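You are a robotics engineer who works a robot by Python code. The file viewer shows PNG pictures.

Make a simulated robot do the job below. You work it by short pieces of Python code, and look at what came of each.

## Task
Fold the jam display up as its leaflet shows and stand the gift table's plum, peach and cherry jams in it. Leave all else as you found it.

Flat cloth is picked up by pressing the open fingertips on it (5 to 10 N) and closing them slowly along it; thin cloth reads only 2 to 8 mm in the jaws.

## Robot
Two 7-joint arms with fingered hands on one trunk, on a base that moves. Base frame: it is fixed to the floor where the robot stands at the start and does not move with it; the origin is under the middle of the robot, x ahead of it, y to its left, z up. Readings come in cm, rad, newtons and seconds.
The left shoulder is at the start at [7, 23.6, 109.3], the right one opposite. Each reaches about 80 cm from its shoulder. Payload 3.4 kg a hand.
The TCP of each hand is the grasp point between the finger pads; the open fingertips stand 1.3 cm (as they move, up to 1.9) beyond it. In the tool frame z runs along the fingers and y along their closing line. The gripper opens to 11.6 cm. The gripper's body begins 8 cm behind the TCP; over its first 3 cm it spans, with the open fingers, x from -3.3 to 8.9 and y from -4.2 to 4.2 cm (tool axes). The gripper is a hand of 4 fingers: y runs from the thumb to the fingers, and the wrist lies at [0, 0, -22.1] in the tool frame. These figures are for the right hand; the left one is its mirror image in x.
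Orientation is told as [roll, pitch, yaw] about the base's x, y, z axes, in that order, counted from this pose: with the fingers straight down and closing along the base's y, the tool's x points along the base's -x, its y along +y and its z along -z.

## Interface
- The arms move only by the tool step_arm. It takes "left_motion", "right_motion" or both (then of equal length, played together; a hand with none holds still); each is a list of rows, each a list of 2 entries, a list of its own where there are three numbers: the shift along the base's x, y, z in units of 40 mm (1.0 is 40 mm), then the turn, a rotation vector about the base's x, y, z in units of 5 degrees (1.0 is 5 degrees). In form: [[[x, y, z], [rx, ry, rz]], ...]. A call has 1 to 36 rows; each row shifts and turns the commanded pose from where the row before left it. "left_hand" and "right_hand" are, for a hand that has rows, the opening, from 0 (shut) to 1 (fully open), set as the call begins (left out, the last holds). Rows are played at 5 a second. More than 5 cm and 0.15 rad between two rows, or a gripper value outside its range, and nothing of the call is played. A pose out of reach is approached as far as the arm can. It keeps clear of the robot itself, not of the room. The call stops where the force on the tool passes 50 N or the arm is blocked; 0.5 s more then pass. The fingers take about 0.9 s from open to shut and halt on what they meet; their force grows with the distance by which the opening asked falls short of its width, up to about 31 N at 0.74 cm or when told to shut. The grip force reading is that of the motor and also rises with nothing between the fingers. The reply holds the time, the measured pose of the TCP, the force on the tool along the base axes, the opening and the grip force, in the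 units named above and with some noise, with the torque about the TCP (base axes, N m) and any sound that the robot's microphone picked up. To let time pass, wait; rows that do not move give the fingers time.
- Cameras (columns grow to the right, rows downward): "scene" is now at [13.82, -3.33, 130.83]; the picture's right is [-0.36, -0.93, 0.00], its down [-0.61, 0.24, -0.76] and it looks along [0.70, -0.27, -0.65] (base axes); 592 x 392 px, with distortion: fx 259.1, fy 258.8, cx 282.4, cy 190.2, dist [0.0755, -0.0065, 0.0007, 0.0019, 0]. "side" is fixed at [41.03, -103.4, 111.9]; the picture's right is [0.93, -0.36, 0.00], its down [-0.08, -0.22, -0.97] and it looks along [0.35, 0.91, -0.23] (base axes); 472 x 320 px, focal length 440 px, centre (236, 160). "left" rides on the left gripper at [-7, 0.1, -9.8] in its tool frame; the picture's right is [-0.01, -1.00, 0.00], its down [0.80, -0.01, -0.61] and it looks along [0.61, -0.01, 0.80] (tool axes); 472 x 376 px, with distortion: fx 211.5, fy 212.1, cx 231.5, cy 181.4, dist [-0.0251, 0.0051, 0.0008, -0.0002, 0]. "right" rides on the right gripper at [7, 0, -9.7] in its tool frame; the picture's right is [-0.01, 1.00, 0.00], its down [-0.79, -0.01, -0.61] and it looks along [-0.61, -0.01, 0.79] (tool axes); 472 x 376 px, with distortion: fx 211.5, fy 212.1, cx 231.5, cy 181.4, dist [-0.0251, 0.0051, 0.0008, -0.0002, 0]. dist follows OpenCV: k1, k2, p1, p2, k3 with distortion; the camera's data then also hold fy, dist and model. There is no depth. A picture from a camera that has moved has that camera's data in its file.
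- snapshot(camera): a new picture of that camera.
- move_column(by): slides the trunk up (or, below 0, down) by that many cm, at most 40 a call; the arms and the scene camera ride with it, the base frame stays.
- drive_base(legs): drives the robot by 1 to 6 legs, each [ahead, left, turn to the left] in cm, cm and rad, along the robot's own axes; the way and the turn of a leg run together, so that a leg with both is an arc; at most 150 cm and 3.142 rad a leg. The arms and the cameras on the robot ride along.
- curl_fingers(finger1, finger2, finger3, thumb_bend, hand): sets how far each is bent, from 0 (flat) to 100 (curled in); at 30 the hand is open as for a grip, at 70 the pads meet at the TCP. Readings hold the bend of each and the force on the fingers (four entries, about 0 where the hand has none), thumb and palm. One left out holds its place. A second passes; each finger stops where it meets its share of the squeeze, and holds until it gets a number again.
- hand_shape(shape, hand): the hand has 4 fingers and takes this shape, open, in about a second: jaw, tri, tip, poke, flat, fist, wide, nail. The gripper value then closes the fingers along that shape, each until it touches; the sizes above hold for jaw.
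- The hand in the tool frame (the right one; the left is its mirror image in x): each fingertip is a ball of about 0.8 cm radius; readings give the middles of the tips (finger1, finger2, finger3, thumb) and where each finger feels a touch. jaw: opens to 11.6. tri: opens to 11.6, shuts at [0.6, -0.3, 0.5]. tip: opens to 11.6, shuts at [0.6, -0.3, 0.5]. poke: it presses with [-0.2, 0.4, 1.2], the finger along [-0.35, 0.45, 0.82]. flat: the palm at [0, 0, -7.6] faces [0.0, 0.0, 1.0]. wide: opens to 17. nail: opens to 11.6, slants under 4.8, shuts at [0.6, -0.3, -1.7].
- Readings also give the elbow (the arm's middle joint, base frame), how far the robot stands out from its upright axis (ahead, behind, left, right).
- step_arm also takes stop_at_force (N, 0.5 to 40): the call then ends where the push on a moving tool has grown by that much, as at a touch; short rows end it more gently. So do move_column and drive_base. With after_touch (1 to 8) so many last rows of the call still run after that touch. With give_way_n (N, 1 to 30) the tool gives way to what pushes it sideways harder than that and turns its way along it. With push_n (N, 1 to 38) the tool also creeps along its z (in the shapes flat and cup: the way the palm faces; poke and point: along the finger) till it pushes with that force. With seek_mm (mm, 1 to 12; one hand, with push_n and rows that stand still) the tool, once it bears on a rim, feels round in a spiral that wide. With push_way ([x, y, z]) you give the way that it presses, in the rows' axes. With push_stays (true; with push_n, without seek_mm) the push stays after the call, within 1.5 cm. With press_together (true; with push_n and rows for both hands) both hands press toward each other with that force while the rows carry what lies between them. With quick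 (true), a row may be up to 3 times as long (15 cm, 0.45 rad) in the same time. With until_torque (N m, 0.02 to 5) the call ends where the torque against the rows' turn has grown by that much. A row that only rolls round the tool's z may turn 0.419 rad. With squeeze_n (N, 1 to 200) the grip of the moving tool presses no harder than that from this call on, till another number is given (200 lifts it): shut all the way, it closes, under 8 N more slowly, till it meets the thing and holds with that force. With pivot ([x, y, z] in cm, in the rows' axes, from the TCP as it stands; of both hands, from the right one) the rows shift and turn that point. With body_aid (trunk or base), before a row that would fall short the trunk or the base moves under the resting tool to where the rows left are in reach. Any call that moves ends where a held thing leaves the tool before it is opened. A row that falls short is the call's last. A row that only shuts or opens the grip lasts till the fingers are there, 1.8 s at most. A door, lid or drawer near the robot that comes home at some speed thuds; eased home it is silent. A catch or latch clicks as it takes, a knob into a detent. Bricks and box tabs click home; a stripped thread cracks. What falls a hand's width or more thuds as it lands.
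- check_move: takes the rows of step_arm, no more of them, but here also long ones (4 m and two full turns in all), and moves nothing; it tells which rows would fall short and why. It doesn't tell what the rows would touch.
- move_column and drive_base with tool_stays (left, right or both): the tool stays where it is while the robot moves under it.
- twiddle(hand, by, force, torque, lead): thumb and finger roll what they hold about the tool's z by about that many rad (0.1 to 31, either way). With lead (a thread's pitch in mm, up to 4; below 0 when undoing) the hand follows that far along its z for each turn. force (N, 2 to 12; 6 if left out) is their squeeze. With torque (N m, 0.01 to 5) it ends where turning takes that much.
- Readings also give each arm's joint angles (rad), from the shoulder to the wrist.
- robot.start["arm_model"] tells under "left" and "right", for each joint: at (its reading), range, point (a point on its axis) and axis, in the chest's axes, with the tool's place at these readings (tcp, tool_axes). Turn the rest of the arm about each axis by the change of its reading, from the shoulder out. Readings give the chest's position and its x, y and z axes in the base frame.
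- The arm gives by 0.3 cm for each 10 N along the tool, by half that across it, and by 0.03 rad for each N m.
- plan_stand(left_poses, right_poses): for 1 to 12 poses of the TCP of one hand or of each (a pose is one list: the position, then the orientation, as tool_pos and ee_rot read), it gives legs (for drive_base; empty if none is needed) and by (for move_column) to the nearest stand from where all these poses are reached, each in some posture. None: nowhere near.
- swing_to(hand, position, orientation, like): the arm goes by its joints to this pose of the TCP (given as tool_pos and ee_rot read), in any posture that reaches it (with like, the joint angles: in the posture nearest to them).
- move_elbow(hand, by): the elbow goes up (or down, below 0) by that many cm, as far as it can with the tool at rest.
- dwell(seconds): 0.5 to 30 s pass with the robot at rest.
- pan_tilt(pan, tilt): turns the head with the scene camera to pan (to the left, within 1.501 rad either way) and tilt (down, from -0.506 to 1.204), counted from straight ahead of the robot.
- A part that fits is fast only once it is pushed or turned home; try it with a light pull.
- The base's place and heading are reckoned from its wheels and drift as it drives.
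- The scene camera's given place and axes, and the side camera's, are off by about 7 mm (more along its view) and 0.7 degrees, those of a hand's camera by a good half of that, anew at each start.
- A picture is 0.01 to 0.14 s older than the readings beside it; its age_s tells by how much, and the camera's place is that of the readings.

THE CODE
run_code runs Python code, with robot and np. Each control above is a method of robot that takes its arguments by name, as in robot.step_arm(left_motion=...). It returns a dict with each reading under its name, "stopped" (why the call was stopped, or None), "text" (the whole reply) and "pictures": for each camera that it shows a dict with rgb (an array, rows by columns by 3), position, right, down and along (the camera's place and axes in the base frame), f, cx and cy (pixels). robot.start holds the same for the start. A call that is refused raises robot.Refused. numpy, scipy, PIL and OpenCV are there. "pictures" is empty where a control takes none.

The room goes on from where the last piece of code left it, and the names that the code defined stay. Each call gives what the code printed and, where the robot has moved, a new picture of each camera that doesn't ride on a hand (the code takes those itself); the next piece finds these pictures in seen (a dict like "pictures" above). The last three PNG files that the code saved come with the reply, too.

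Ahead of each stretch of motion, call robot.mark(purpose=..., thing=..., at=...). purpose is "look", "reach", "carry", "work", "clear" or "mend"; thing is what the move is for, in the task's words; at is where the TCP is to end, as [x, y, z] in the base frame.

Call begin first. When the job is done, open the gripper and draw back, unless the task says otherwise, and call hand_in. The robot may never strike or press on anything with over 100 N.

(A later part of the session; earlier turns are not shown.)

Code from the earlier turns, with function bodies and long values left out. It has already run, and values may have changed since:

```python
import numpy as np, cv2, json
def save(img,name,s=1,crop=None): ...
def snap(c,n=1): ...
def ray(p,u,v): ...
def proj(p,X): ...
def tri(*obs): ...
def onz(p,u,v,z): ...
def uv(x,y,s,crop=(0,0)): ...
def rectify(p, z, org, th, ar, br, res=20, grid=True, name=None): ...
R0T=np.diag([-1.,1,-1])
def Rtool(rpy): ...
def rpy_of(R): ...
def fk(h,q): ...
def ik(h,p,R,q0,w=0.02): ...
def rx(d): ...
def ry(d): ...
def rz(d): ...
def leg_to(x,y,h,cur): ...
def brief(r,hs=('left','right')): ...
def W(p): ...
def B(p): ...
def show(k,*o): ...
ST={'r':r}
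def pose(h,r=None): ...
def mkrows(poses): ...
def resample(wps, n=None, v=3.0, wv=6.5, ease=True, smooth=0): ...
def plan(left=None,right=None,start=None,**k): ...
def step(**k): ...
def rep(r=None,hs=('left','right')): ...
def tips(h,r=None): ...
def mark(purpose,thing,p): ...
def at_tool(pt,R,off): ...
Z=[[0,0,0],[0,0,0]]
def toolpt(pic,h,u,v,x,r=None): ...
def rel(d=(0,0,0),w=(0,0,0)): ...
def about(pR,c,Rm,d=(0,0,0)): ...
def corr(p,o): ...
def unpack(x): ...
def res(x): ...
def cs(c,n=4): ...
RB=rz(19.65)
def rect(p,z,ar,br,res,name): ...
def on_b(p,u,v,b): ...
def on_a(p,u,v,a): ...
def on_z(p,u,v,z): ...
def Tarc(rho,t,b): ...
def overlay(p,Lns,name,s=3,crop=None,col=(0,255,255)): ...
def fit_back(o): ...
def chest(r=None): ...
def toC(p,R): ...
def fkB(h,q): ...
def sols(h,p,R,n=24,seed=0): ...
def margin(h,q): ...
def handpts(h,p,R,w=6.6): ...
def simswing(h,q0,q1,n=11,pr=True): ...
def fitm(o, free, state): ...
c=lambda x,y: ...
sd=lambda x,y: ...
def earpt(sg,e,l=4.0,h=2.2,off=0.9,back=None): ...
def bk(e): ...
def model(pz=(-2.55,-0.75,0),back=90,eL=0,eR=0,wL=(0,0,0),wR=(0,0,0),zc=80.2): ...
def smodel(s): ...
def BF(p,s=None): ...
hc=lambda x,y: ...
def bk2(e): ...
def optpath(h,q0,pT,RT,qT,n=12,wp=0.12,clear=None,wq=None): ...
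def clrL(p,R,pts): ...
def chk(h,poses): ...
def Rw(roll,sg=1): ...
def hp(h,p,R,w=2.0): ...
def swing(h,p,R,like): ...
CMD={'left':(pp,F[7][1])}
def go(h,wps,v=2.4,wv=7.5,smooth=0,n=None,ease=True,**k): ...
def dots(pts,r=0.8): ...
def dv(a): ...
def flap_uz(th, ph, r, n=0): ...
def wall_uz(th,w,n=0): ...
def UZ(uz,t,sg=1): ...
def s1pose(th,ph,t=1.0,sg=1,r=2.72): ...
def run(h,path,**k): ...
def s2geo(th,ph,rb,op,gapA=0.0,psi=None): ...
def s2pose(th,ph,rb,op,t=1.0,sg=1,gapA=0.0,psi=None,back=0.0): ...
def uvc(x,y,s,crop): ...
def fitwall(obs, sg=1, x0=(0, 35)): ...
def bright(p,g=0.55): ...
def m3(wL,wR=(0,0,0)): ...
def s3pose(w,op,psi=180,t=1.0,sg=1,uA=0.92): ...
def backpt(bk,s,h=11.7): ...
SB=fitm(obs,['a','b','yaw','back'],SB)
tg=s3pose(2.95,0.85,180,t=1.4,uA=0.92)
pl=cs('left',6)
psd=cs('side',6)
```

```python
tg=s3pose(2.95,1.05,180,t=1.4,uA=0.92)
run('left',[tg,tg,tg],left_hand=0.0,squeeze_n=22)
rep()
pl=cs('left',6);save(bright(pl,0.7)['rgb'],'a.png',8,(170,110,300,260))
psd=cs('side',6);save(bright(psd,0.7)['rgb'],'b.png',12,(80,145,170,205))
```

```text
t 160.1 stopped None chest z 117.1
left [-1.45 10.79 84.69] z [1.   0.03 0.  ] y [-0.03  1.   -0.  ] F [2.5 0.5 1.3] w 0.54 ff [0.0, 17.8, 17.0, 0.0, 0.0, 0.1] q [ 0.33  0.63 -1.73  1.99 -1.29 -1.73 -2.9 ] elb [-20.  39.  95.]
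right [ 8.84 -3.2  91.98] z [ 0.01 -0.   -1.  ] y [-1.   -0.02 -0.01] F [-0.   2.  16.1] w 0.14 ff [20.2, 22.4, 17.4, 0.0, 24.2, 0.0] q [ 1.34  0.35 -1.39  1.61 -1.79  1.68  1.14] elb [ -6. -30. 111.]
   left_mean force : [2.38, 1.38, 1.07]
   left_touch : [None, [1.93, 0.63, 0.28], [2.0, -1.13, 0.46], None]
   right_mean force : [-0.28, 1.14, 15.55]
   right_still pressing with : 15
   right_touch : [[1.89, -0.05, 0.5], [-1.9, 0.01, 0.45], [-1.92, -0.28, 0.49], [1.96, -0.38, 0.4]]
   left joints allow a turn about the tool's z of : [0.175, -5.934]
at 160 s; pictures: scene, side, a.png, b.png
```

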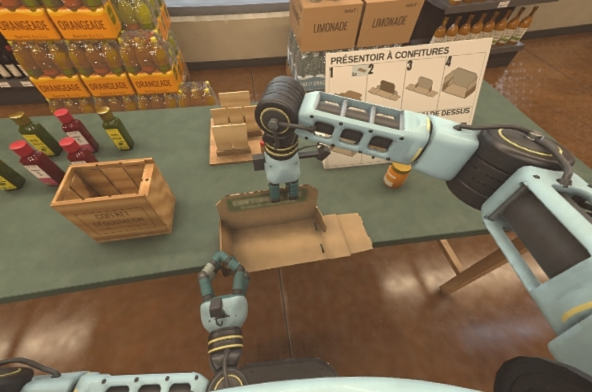

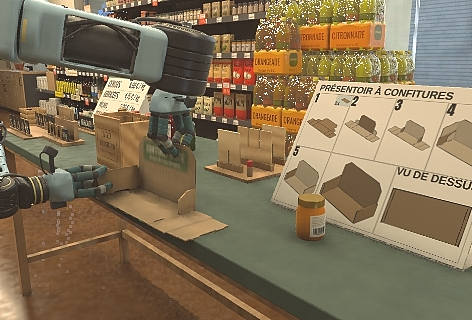

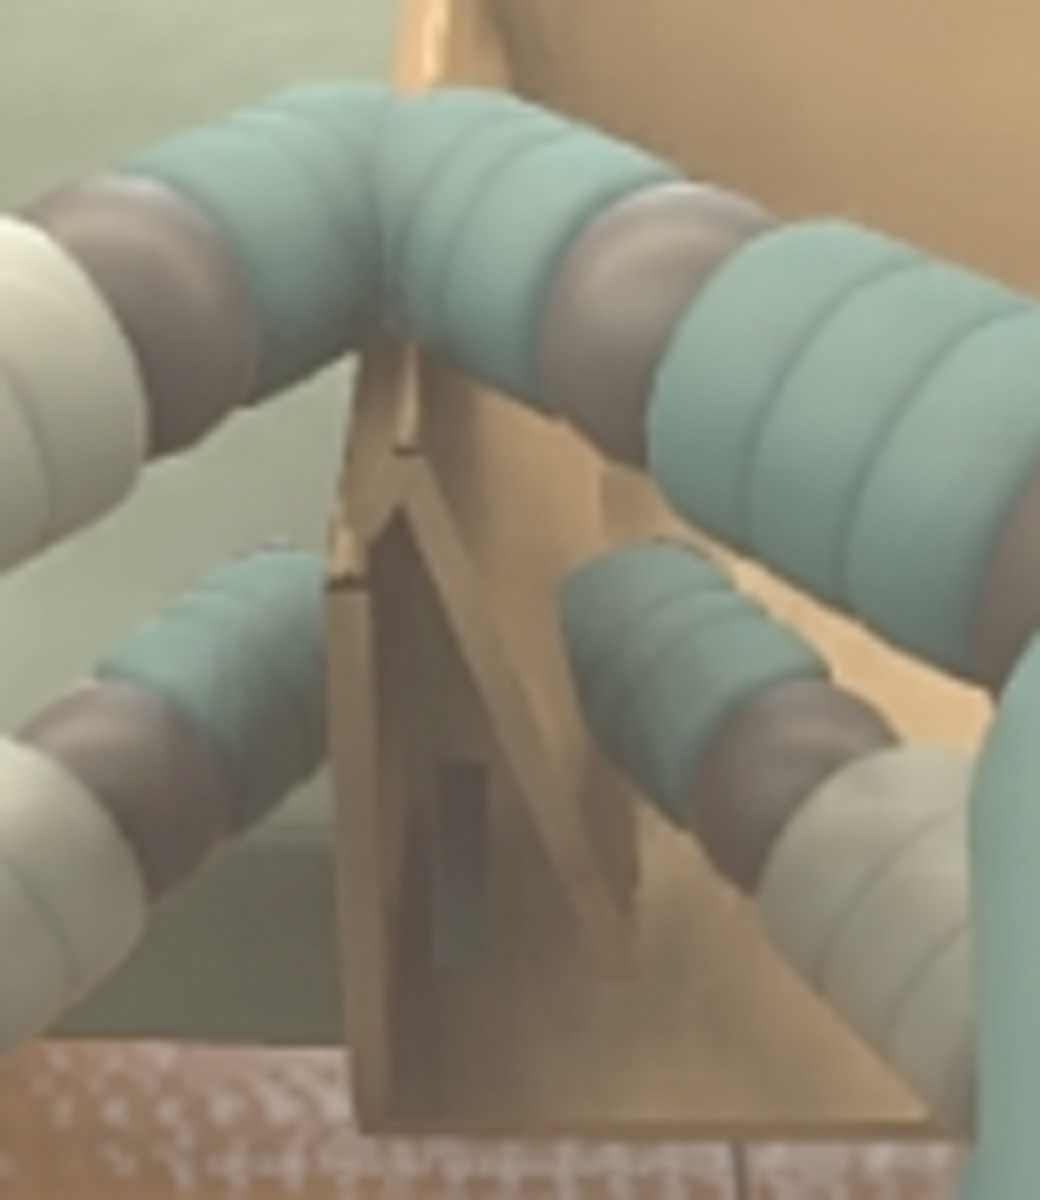

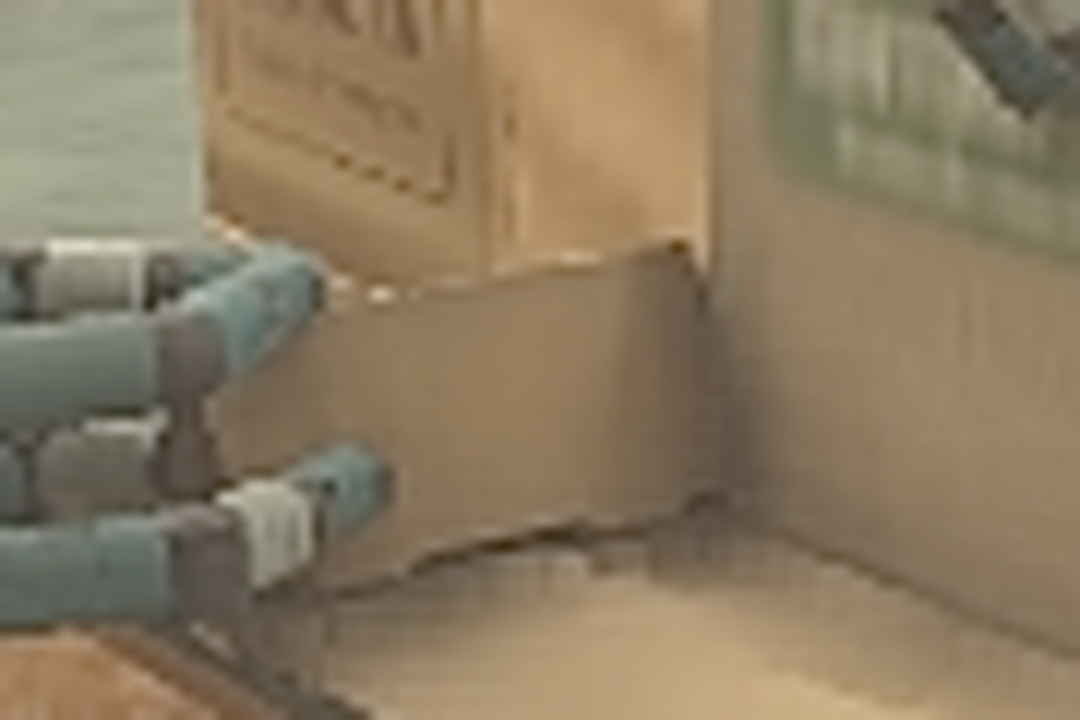

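```python
r=step(left_motion=[rel((0,-0.04,0))]*3+[Z]*3,push_n=24,push_way=[0,0,-1])
rep(); print(r['text'][:600])
pl=cs('left',6);save(bright(pl,0.7)['rgb'],'a.png',8,(170,110,300,260))
psd=cs('side',6);save(bright(psd,0.7)['rgb'],'b.png',12,(80,145,170,205))
```

```text
t 161.6 stopped None chest z 117.29
left [-1.52 10.7  84.54] z [1.   0.03 0.01] y [-0.03  1.    0.  ] F [ 2.9  5.2 23.7] w 0.52 ff [0.0, 21.9, 15.6, 0.1, 0.0, 0.0] q [ 0.33  0.61 -1.72  1.97 -1.3  -1.73 -2.9 ] elb [-21.  39.  95.]
right [ 8.78 -3.21 91.98] z [ 0.01 -0.   -1.  ] y [-1.   -0.02 -0.01] F [ 2.3  0.8 14.9] w 0.14 ff [19.4, 21.8, 17.9, 0.0, 24.5, 0.1] q [ 1.34  0.35 -1.39  1.61 -1.8   1.68  1.14] elb [ -6. -30. 112.]
   left_mean force : [-0.16, 6.07, 23.16]
   left_touch : [None, [1.86, 0.72, 0.2], [1.99, -0.76, 0.38], None]
   right_mean force : [1.08, 1.19, 14.45]
   right_still pressing with : 15
   right_touch : [[1.89, -0.09, 0.54], [-1.93, -0.02, 0.37], [-1.9, -0.28, 0.47], [1.87, -0.4, 0.37]]
   left joints allow a turn about the tool's z of : [0.175, -5.934]
t: 161.6
left_tool_pos: [47.14, 0.62, 84.54]
left_ee_rot: [3.105, -1.556, -2.729]
left_ft_force: [1.0, 5.9, 23.7]
left_mean force: [-0.16, 6.07, 23.16]
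left_torque: [0.2, 0.02, 0.03]
left_width: 0.52
left_finger_force: 21.8
left_shape: jaw
left_bend: [71.0, 68.0, 67.0, 78.0]
left_finger forces: [0.0, 21.9, 15.6, 0.1, 0.0, 0.0]
left_fingertips: [[-1.85, 0.56, 0.32], [1.91, 1.11, 0.23], [1.84, -1.32, 0.52], [-2.05, 0.0, -0.03]]
left_touch: [-, [1.86, 0.72, 0.2], [1.99, -0.76, 0.38], -]
left_joint angles: [0.326, 0.614, -1.723, 1.969, -1.3, -1.73, -2.896]
left_elbow: [19.8, 20.45, 94.74]
right_to
at 162 s; pictures: scene, side, a.png, b.png
```

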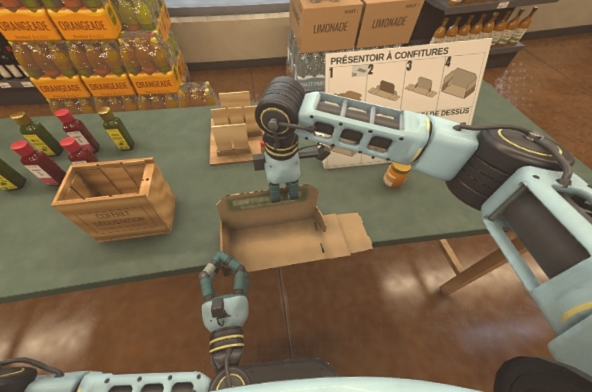

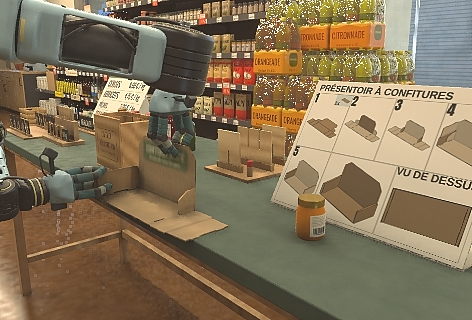

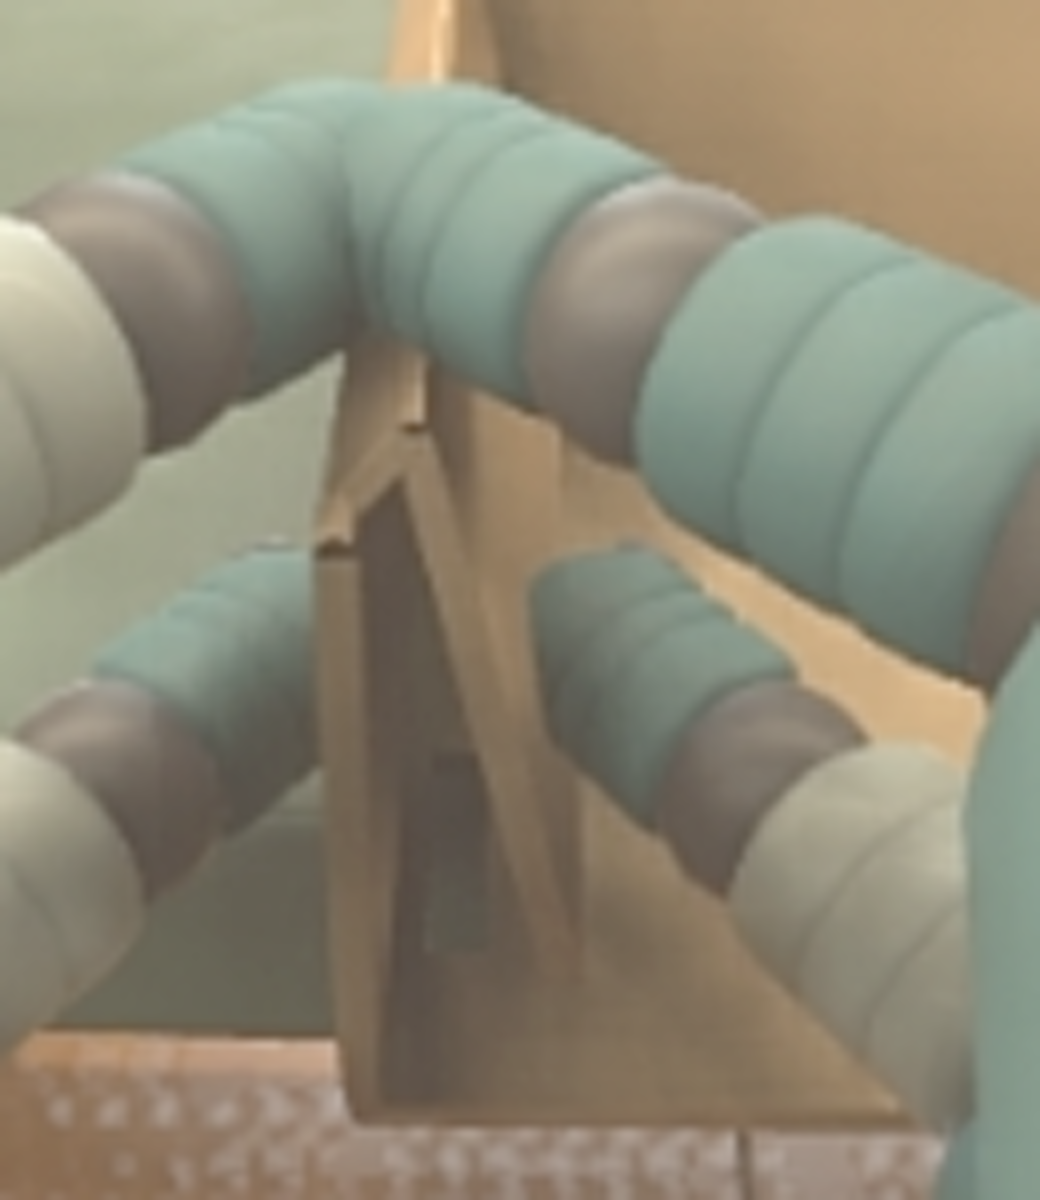

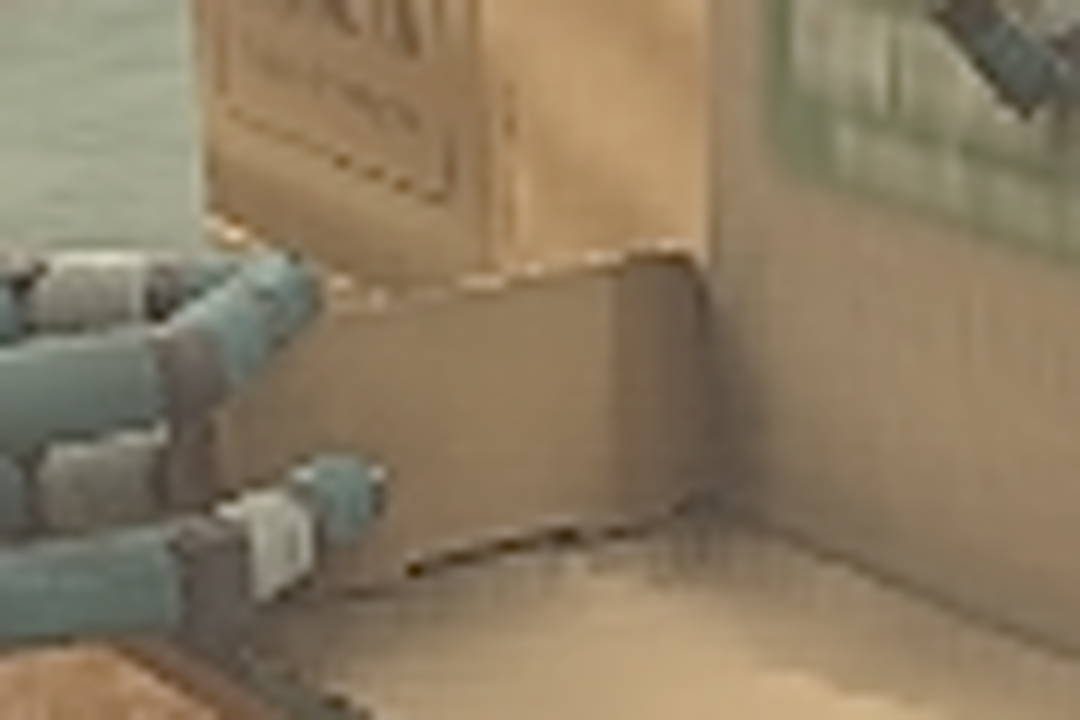

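```python
rows=[rel((0,-0.045,-0.02),(1.3,0,0))]*6+[Z]*3
print(robot.check_move(left_motion=rows)['text'].split('\n')[0])
r=step(left_motion=rows,push_n=29,push_way=[0,0,-1])
rep(); print(r['left_fingertips'],(RB.T@np.array(r['left_torque'])).round(2))
pl=cs('left',6);save(bright(pl,0.7)['rgb'],'a.png',8,(170,110,300,260))
psd=cs('side',6);save(bright(psd,0.7)['rgb'],'b.png',12,(80,145,170,205))
```

```text
every row is in reach
t 163.7 stopped None chest z 117.29
left [-1.36 10.63 84.35] z [1.   0.03 0.02] y [-0.03  0.99  0.13] F [ 1.7  7.1 28.8] w 0.47 ff [31.7, 17.8, 14.1, 0.0, 0.0, 0.0] q [ 0.33  0.6  -1.73  1.95 -1.3  -1.73 -3.02] elb [-20.  38.  94.]
right [ 8.75 -3.19 92.13] z [ 0.01 -0.   -1.  ] y [-1.   -0.02 -0.01] F [ 1.1 -1.  15.6] w 0.17 ff [19.7, 22.7, 18.4, 0.0, 24.7, 0.0] q [ 1.34  0.35 -1.39  1.61 -1.8   1.68  1.14] elb [ -6. -30. 111.]
   left_mean force : [-0.38, 7.95, 28.58]
   left_touch : [[-1.67, 0.4, 0.34], [1.83, 0.5, 0.29], [1.92, -0.29, 0.26], None]
   right_mean force : [1.21, 0.45, 14.08]
   right_still pressing with : 15
   right_touch : [[1.88, -0.13, 0.42], [-1.92, -0.05, 0.31], [-1.93, -0.36, 0.44], [1.94, -0.4, 0.41]]
   left joints allow a turn about the tool's z of : [0.0, -5.934]
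[[-1.87, 0.76, 0.39], [1.91, 1.11, 0.23], [1.83, -0.95, 0.28], [-1.96, 0.06, 0.02]] [ 0.12 -0.12  0.04]
at 164 s; pictures: scene, side, a.png, b.png
```

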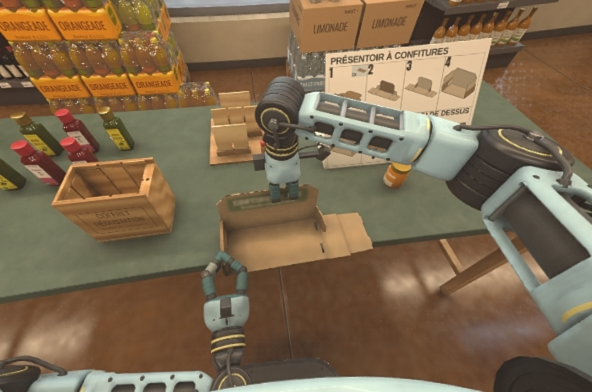

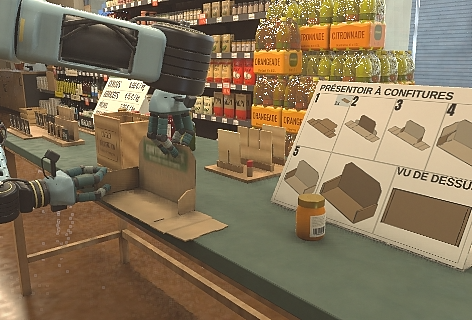

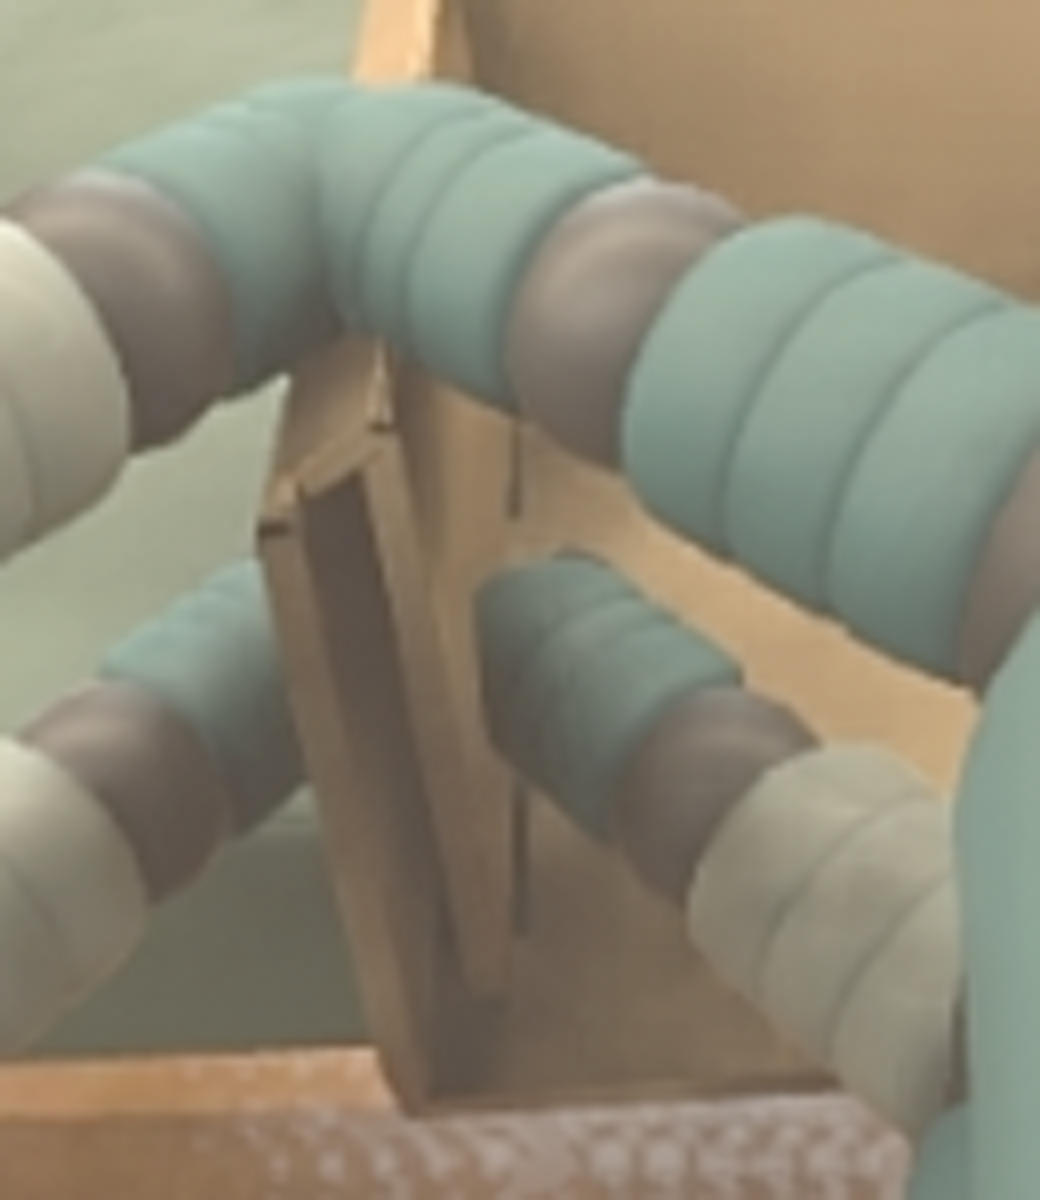

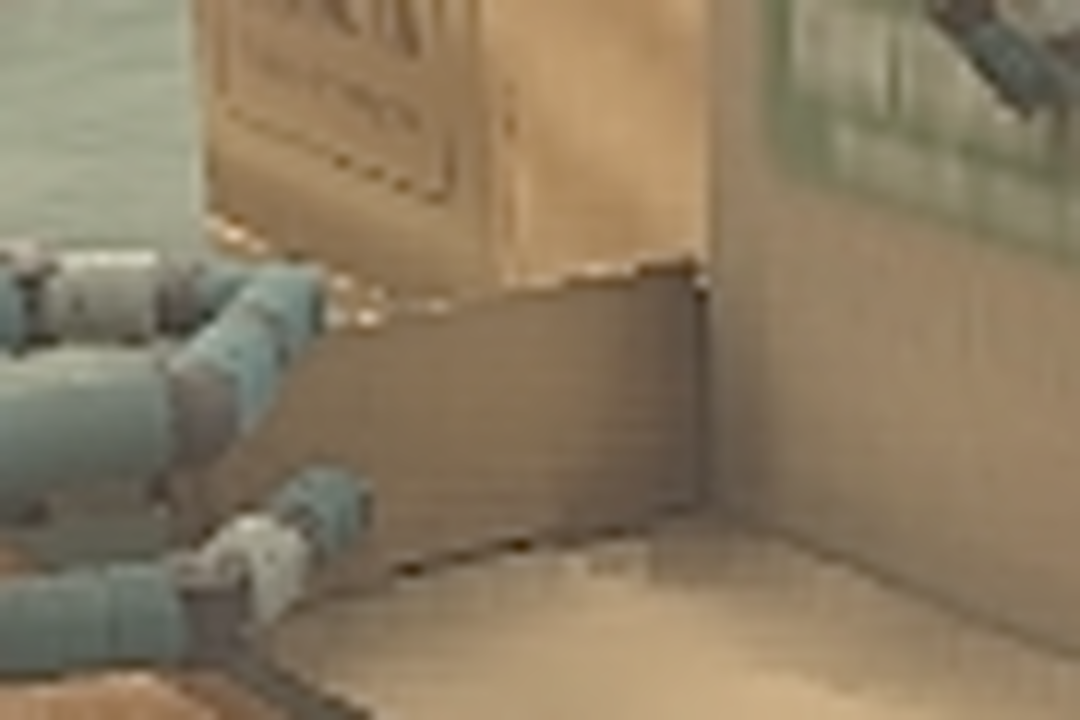

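```python
r=step(left_motion=[Z]*7,left_hand=0.0,squeeze_n=10,push_n=37,push_way=[0,0,-1])
rep(); print(r['left_fingertips'],(RB.T@np.array(r['left_torque'])).round(2))
pl=cs('left',6);save(bright(pl,0.7)['rgb'],'a.png',8,(170,110,300,260))
psd=cs('side',6);save(bright(psd,0.7)['rgb'],'b.png',12,(80,145,170,205))
```

```text
t 165.3 stopped None chest z 117.29
left [-1.46 10.47 84.26] z [1.   0.03 0.03] y [-0.03  0.99  0.13] F [-0.8  5.3 36.6] w 0.44 ff [32.0, 8.5, 4.3, 0.0, 0.0, 0.0] q [ 0.33  0.6  -1.73  1.93 -1.31 -1.73 -3.01] elb [-20.  38.  95.]
right [ 8.65 -3.28 92.09] z [ 0.01 -0.   -1.  ] y [-1.   -0.02 -0.01] F [ 2.1  0.9 15.4] w 0.17 ff [19.7, 22.4, 18.6, 0.0, 25.1, 0.0] q [ 1.34  0.35 -1.39  1.61 -1.8   1.68  1.14] elb [ -6. -30. 111.]
   left_mean force : [-1.44, 5.81, 32.32]
   left_touch : [[-1.43, 0.68, 0.37], [1.76, 0.64, 0.42], [1.93, -0.23, 0.18], None]
   right_mean force : [1.73, 0.92, 15.1]
   right_still pressing with : 15
   right_touch : [[1.9, -0.06, 0.39], [-1.97, -0.11, 0.25], [-1.97, -0.42, 0.39], [1.83, -0.47, 0.37]]
   left joints allow a turn about the tool's z of : [0.0, -5.934]
   heard : click, click
[[-1.81, 0.72, 0.39], [1.92, 1.32, 0.46], [1.93, -0.77, 0.22], [-2.0, 0.03, 0.04]] [ 0.25 -0.1   0.04]
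at 165 s; pictures: scene, side, a.png, b.png
```

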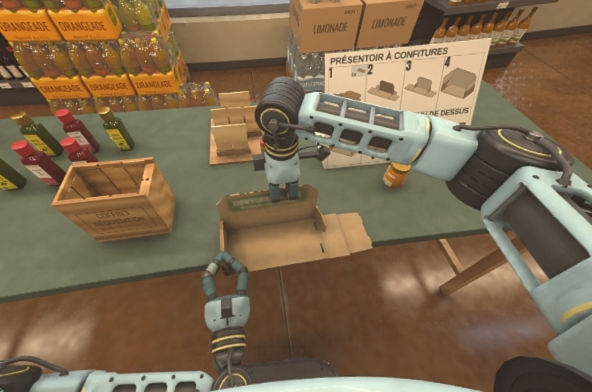

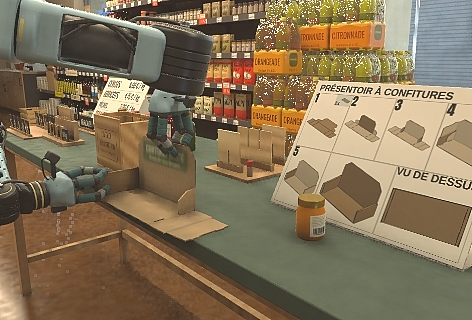

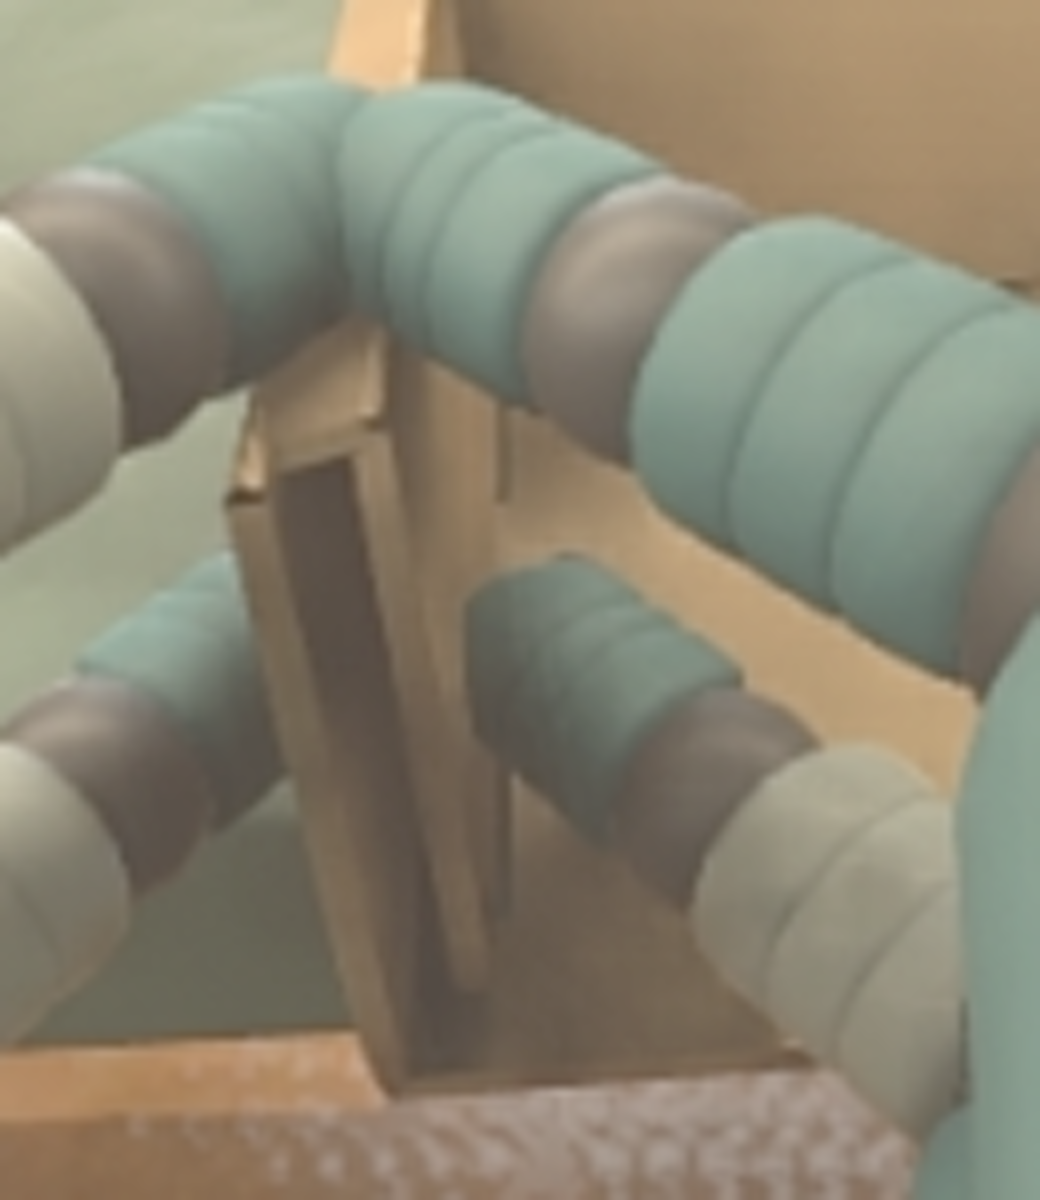

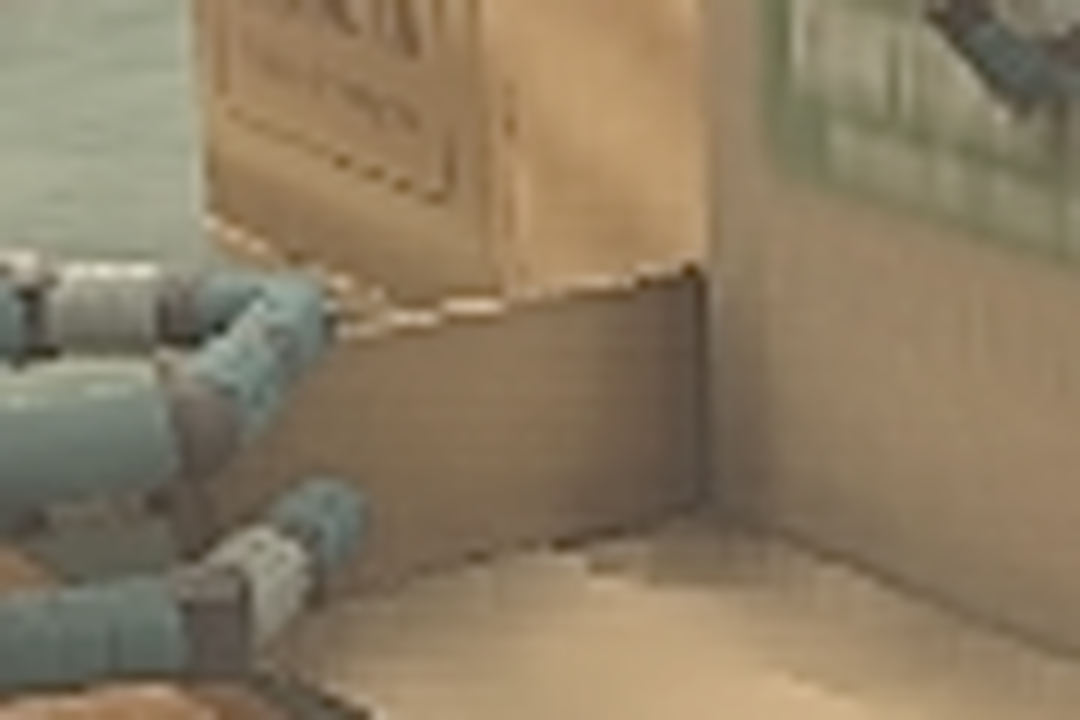

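```python
mark('clear','left side wall of the jam display',pose('left')[0]+[0,0,0.2])
step(left_motion=[rel((0,0.05,0.45)),rel((0,0.05,0.45),(-2,0,0))])
rep(hs=('left',))
CMD['left']=pose('left')
tg=(UZ((-0.32,3.3),2.0),Rw(270))
mark('reach','left side wall of the jam display, to hold it',tg[0])
mid=(CMD['left'][0]+[0.1,0.1,0.0],Rw(274))
run('left',[mid,((mid[0]+tg[0])/2,Rw(271.5)),tg],left_hand=2.6/11.6,squeeze_n=22,stop_at_force=8)
rep()
pl=cs('left',6);save(bright(pl,0.7)['rgb'],'a.png',6,(150,70,310,260))
pc=cs('scene',6);overlay(pc,m3((90,80,100)),'c.png',6,(190,150,390,290))
```

```text
t 166.1 stopped None chest z 117.26
left [-1.39 10.55 84.25] z [1.   0.03 0.01] y [-0.03  0.99  0.11] F [ 0.8  2.9 12.5] w 0.44 ff [16.6, 8.4, 4.5, 0.0, 0.0, 0.0] q [ 0.32  0.61 -1.72  1.96 -1.3  -1.73 -3.  ] elb [-21.  38.  94.]
   left_touch : [[-1.49, 0.54, 0.29], [1.76, 0.71, 0.46], [1.95, -0.3, 0.25], None]
   right_still pressing with : 15
   right_touch : [[1.86, -0.15, 0.37], [-1.87, -0.01, 0.27], [-1.89, -0.32, 0.38], [1.91, -0.39, 0.4]]
   left joints allow a turn about the tool's z of : [0.0, -5.934]
t 167.3 stopped stopped in row 3 (left hand): the force on the tool changed by as much as was asked; the commanded pose now lies on the row's line, as far along as the tool got chest z 117.24
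left [-1.42 10.52 84.21] z [ 1.    0.02 -0.  ] y [-0.02  1.    0.03] F [ 0.2 -0.2 -0.2] w 2.68 ff [0.1, 0.0, 0.0, 0.0, 0.0, 0.0] q [ 0.32  0.62 -1.72  1.97 -1.3  -1.71 -2.92] elb [-21.  39.  95.]
right [ 8.87 -3.28 92.06] z [ 0.01 -0.   -1.  ] y [-1.   -0.02 -0.01] F [ 0.6  1.  14.4] w 0.13 ff [22.5, 20.7, 19.7, 0.0, 23.3, 0.0] q [ 1.34  0.35 -1.39  1.61 -1.79  1.68  1.15] elb [ -6. -30. 111.]
   right_still pressing with : 15
   right_touch : [[1.88, -0.12, 0.39], [-1.95, -0.05, 0.44], [-1.88, -0.35, 0.19], [1.95, -0.43, 0.41]]
   left joints allow a turn about the tool's z of : [0.175, -5.934]
   stopped in row 3 (left hand) : the force on the tool changed by as much as was asked; the commanded pose now lies on the row's line, as far along as the tool got
at 167 s; pictures: scene, side, a.png, c.png
```

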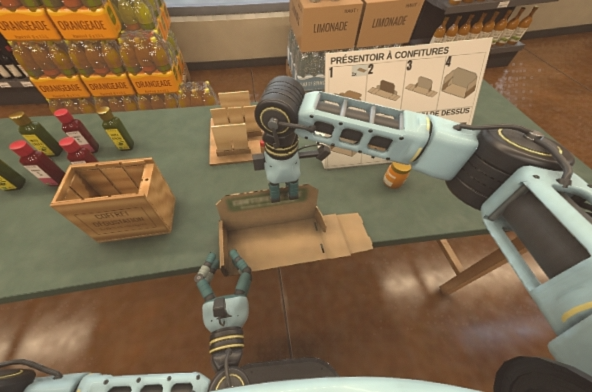

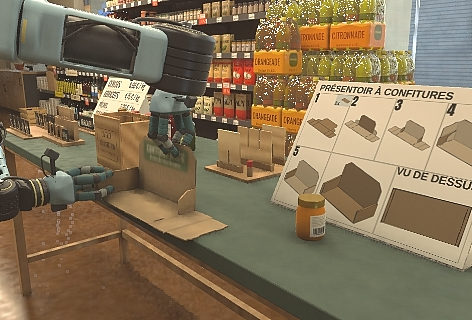

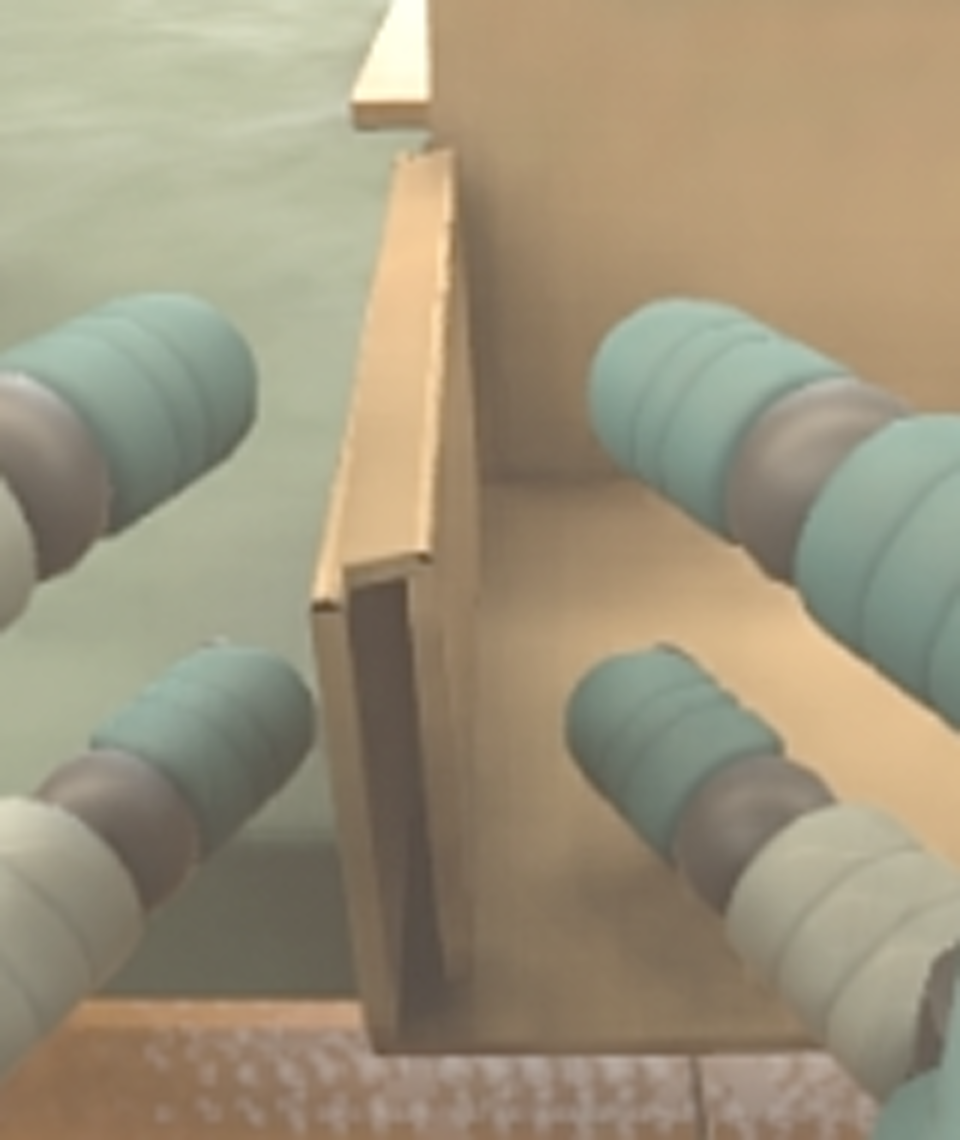

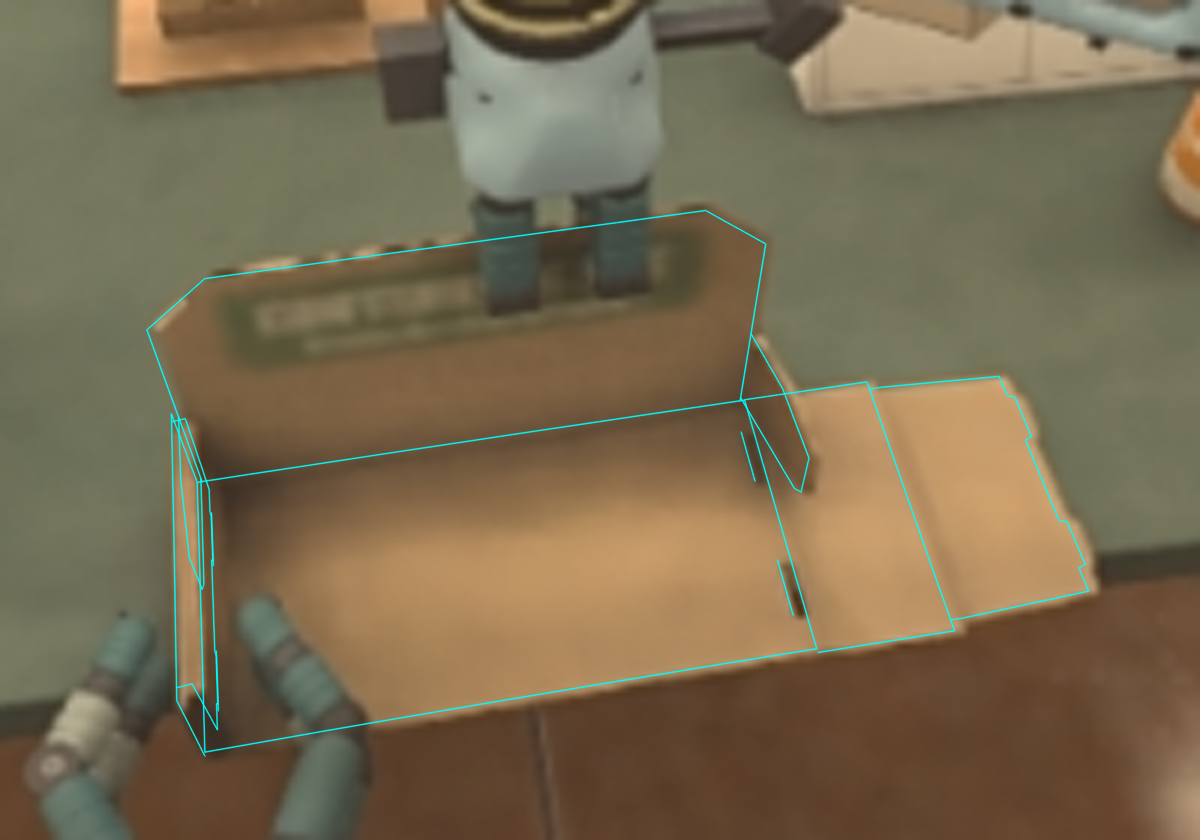

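```python
mark('work','jam display, turned so that the right wall overhangs',(8.3,-3.6,92.2))
rr=[rel((0,0,0.33)),rel((-0.15,-0.1,0.05),(0,0,-0.6)),rel((-0.25,-0.16,0),(0,0,-1.0)),rel((-0.18,-0.12,0),(0,0,-0.7))]
tg=(np.array([-0.6,11.0,83.45]),rz(-0.8)@rx(270)@rx(90)@ry(-90)@R0T)
ps=resample([CMD['left'],tg],n=4)
step(left_motion=mkrows(ps),right_motion=rr); CMD['left']=tg
rep()
pl=cs('left',6);save(bright(pl,0.7)['rgb'],'a.png',6,(150,50,310,260))
SB.update(a=-3.06,b=-0.5,yaw=-0.8)
pc=cs('scene',6);overlay(pc,m3((90,80,100)),'c.png',6,(190,150,390,290))
psd=cs('side',6);overlay(psd,m3((90,80,100)),'b.png',6,(70,110,270,260))
```

```text
t 168.6 stopped None chest z 117.19
left [-0.53 10.96 83.26] z [ 1.   -0.01 -0.01] y [ 0.01  1.   -0.01] F [-0.2 -0.3  0.4] w 2.72 ff [0.0, 0.1, 0.1, 0.0, 0.0, 0.0] q [ 0.33  0.65 -1.72  1.96 -1.29 -1.66 -2.84] elb [-21.  39.  95.]
right [ 8.31 -3.54 92.16] z [ 0. -0. -1.] y [-1.    0.02 -0.  ] F [1.4 2.6 7.2] w 0.15 ff [20.5, 19.6, 18.7, 0.0, 23.0, 0.0] q [ 1.33  0.37 -1.38  1.64 -1.79  1.68  1.2 ] elb [ -6. -30. 111.]
   right_touch : [[1.82, -0.13, 0.42], [-1.91, -0.07, 0.48], [-1.8, -0.38, 0.4], [1.88, -0.4, 0.38]]
   left joints allow a turn about the tool's z of : [0.175, -5.76]
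   right joints allow a turn about the tool's z of : [1.92, -4.189]
at 169 s; pictures: scene, side, a.png, c.png, b.png
```

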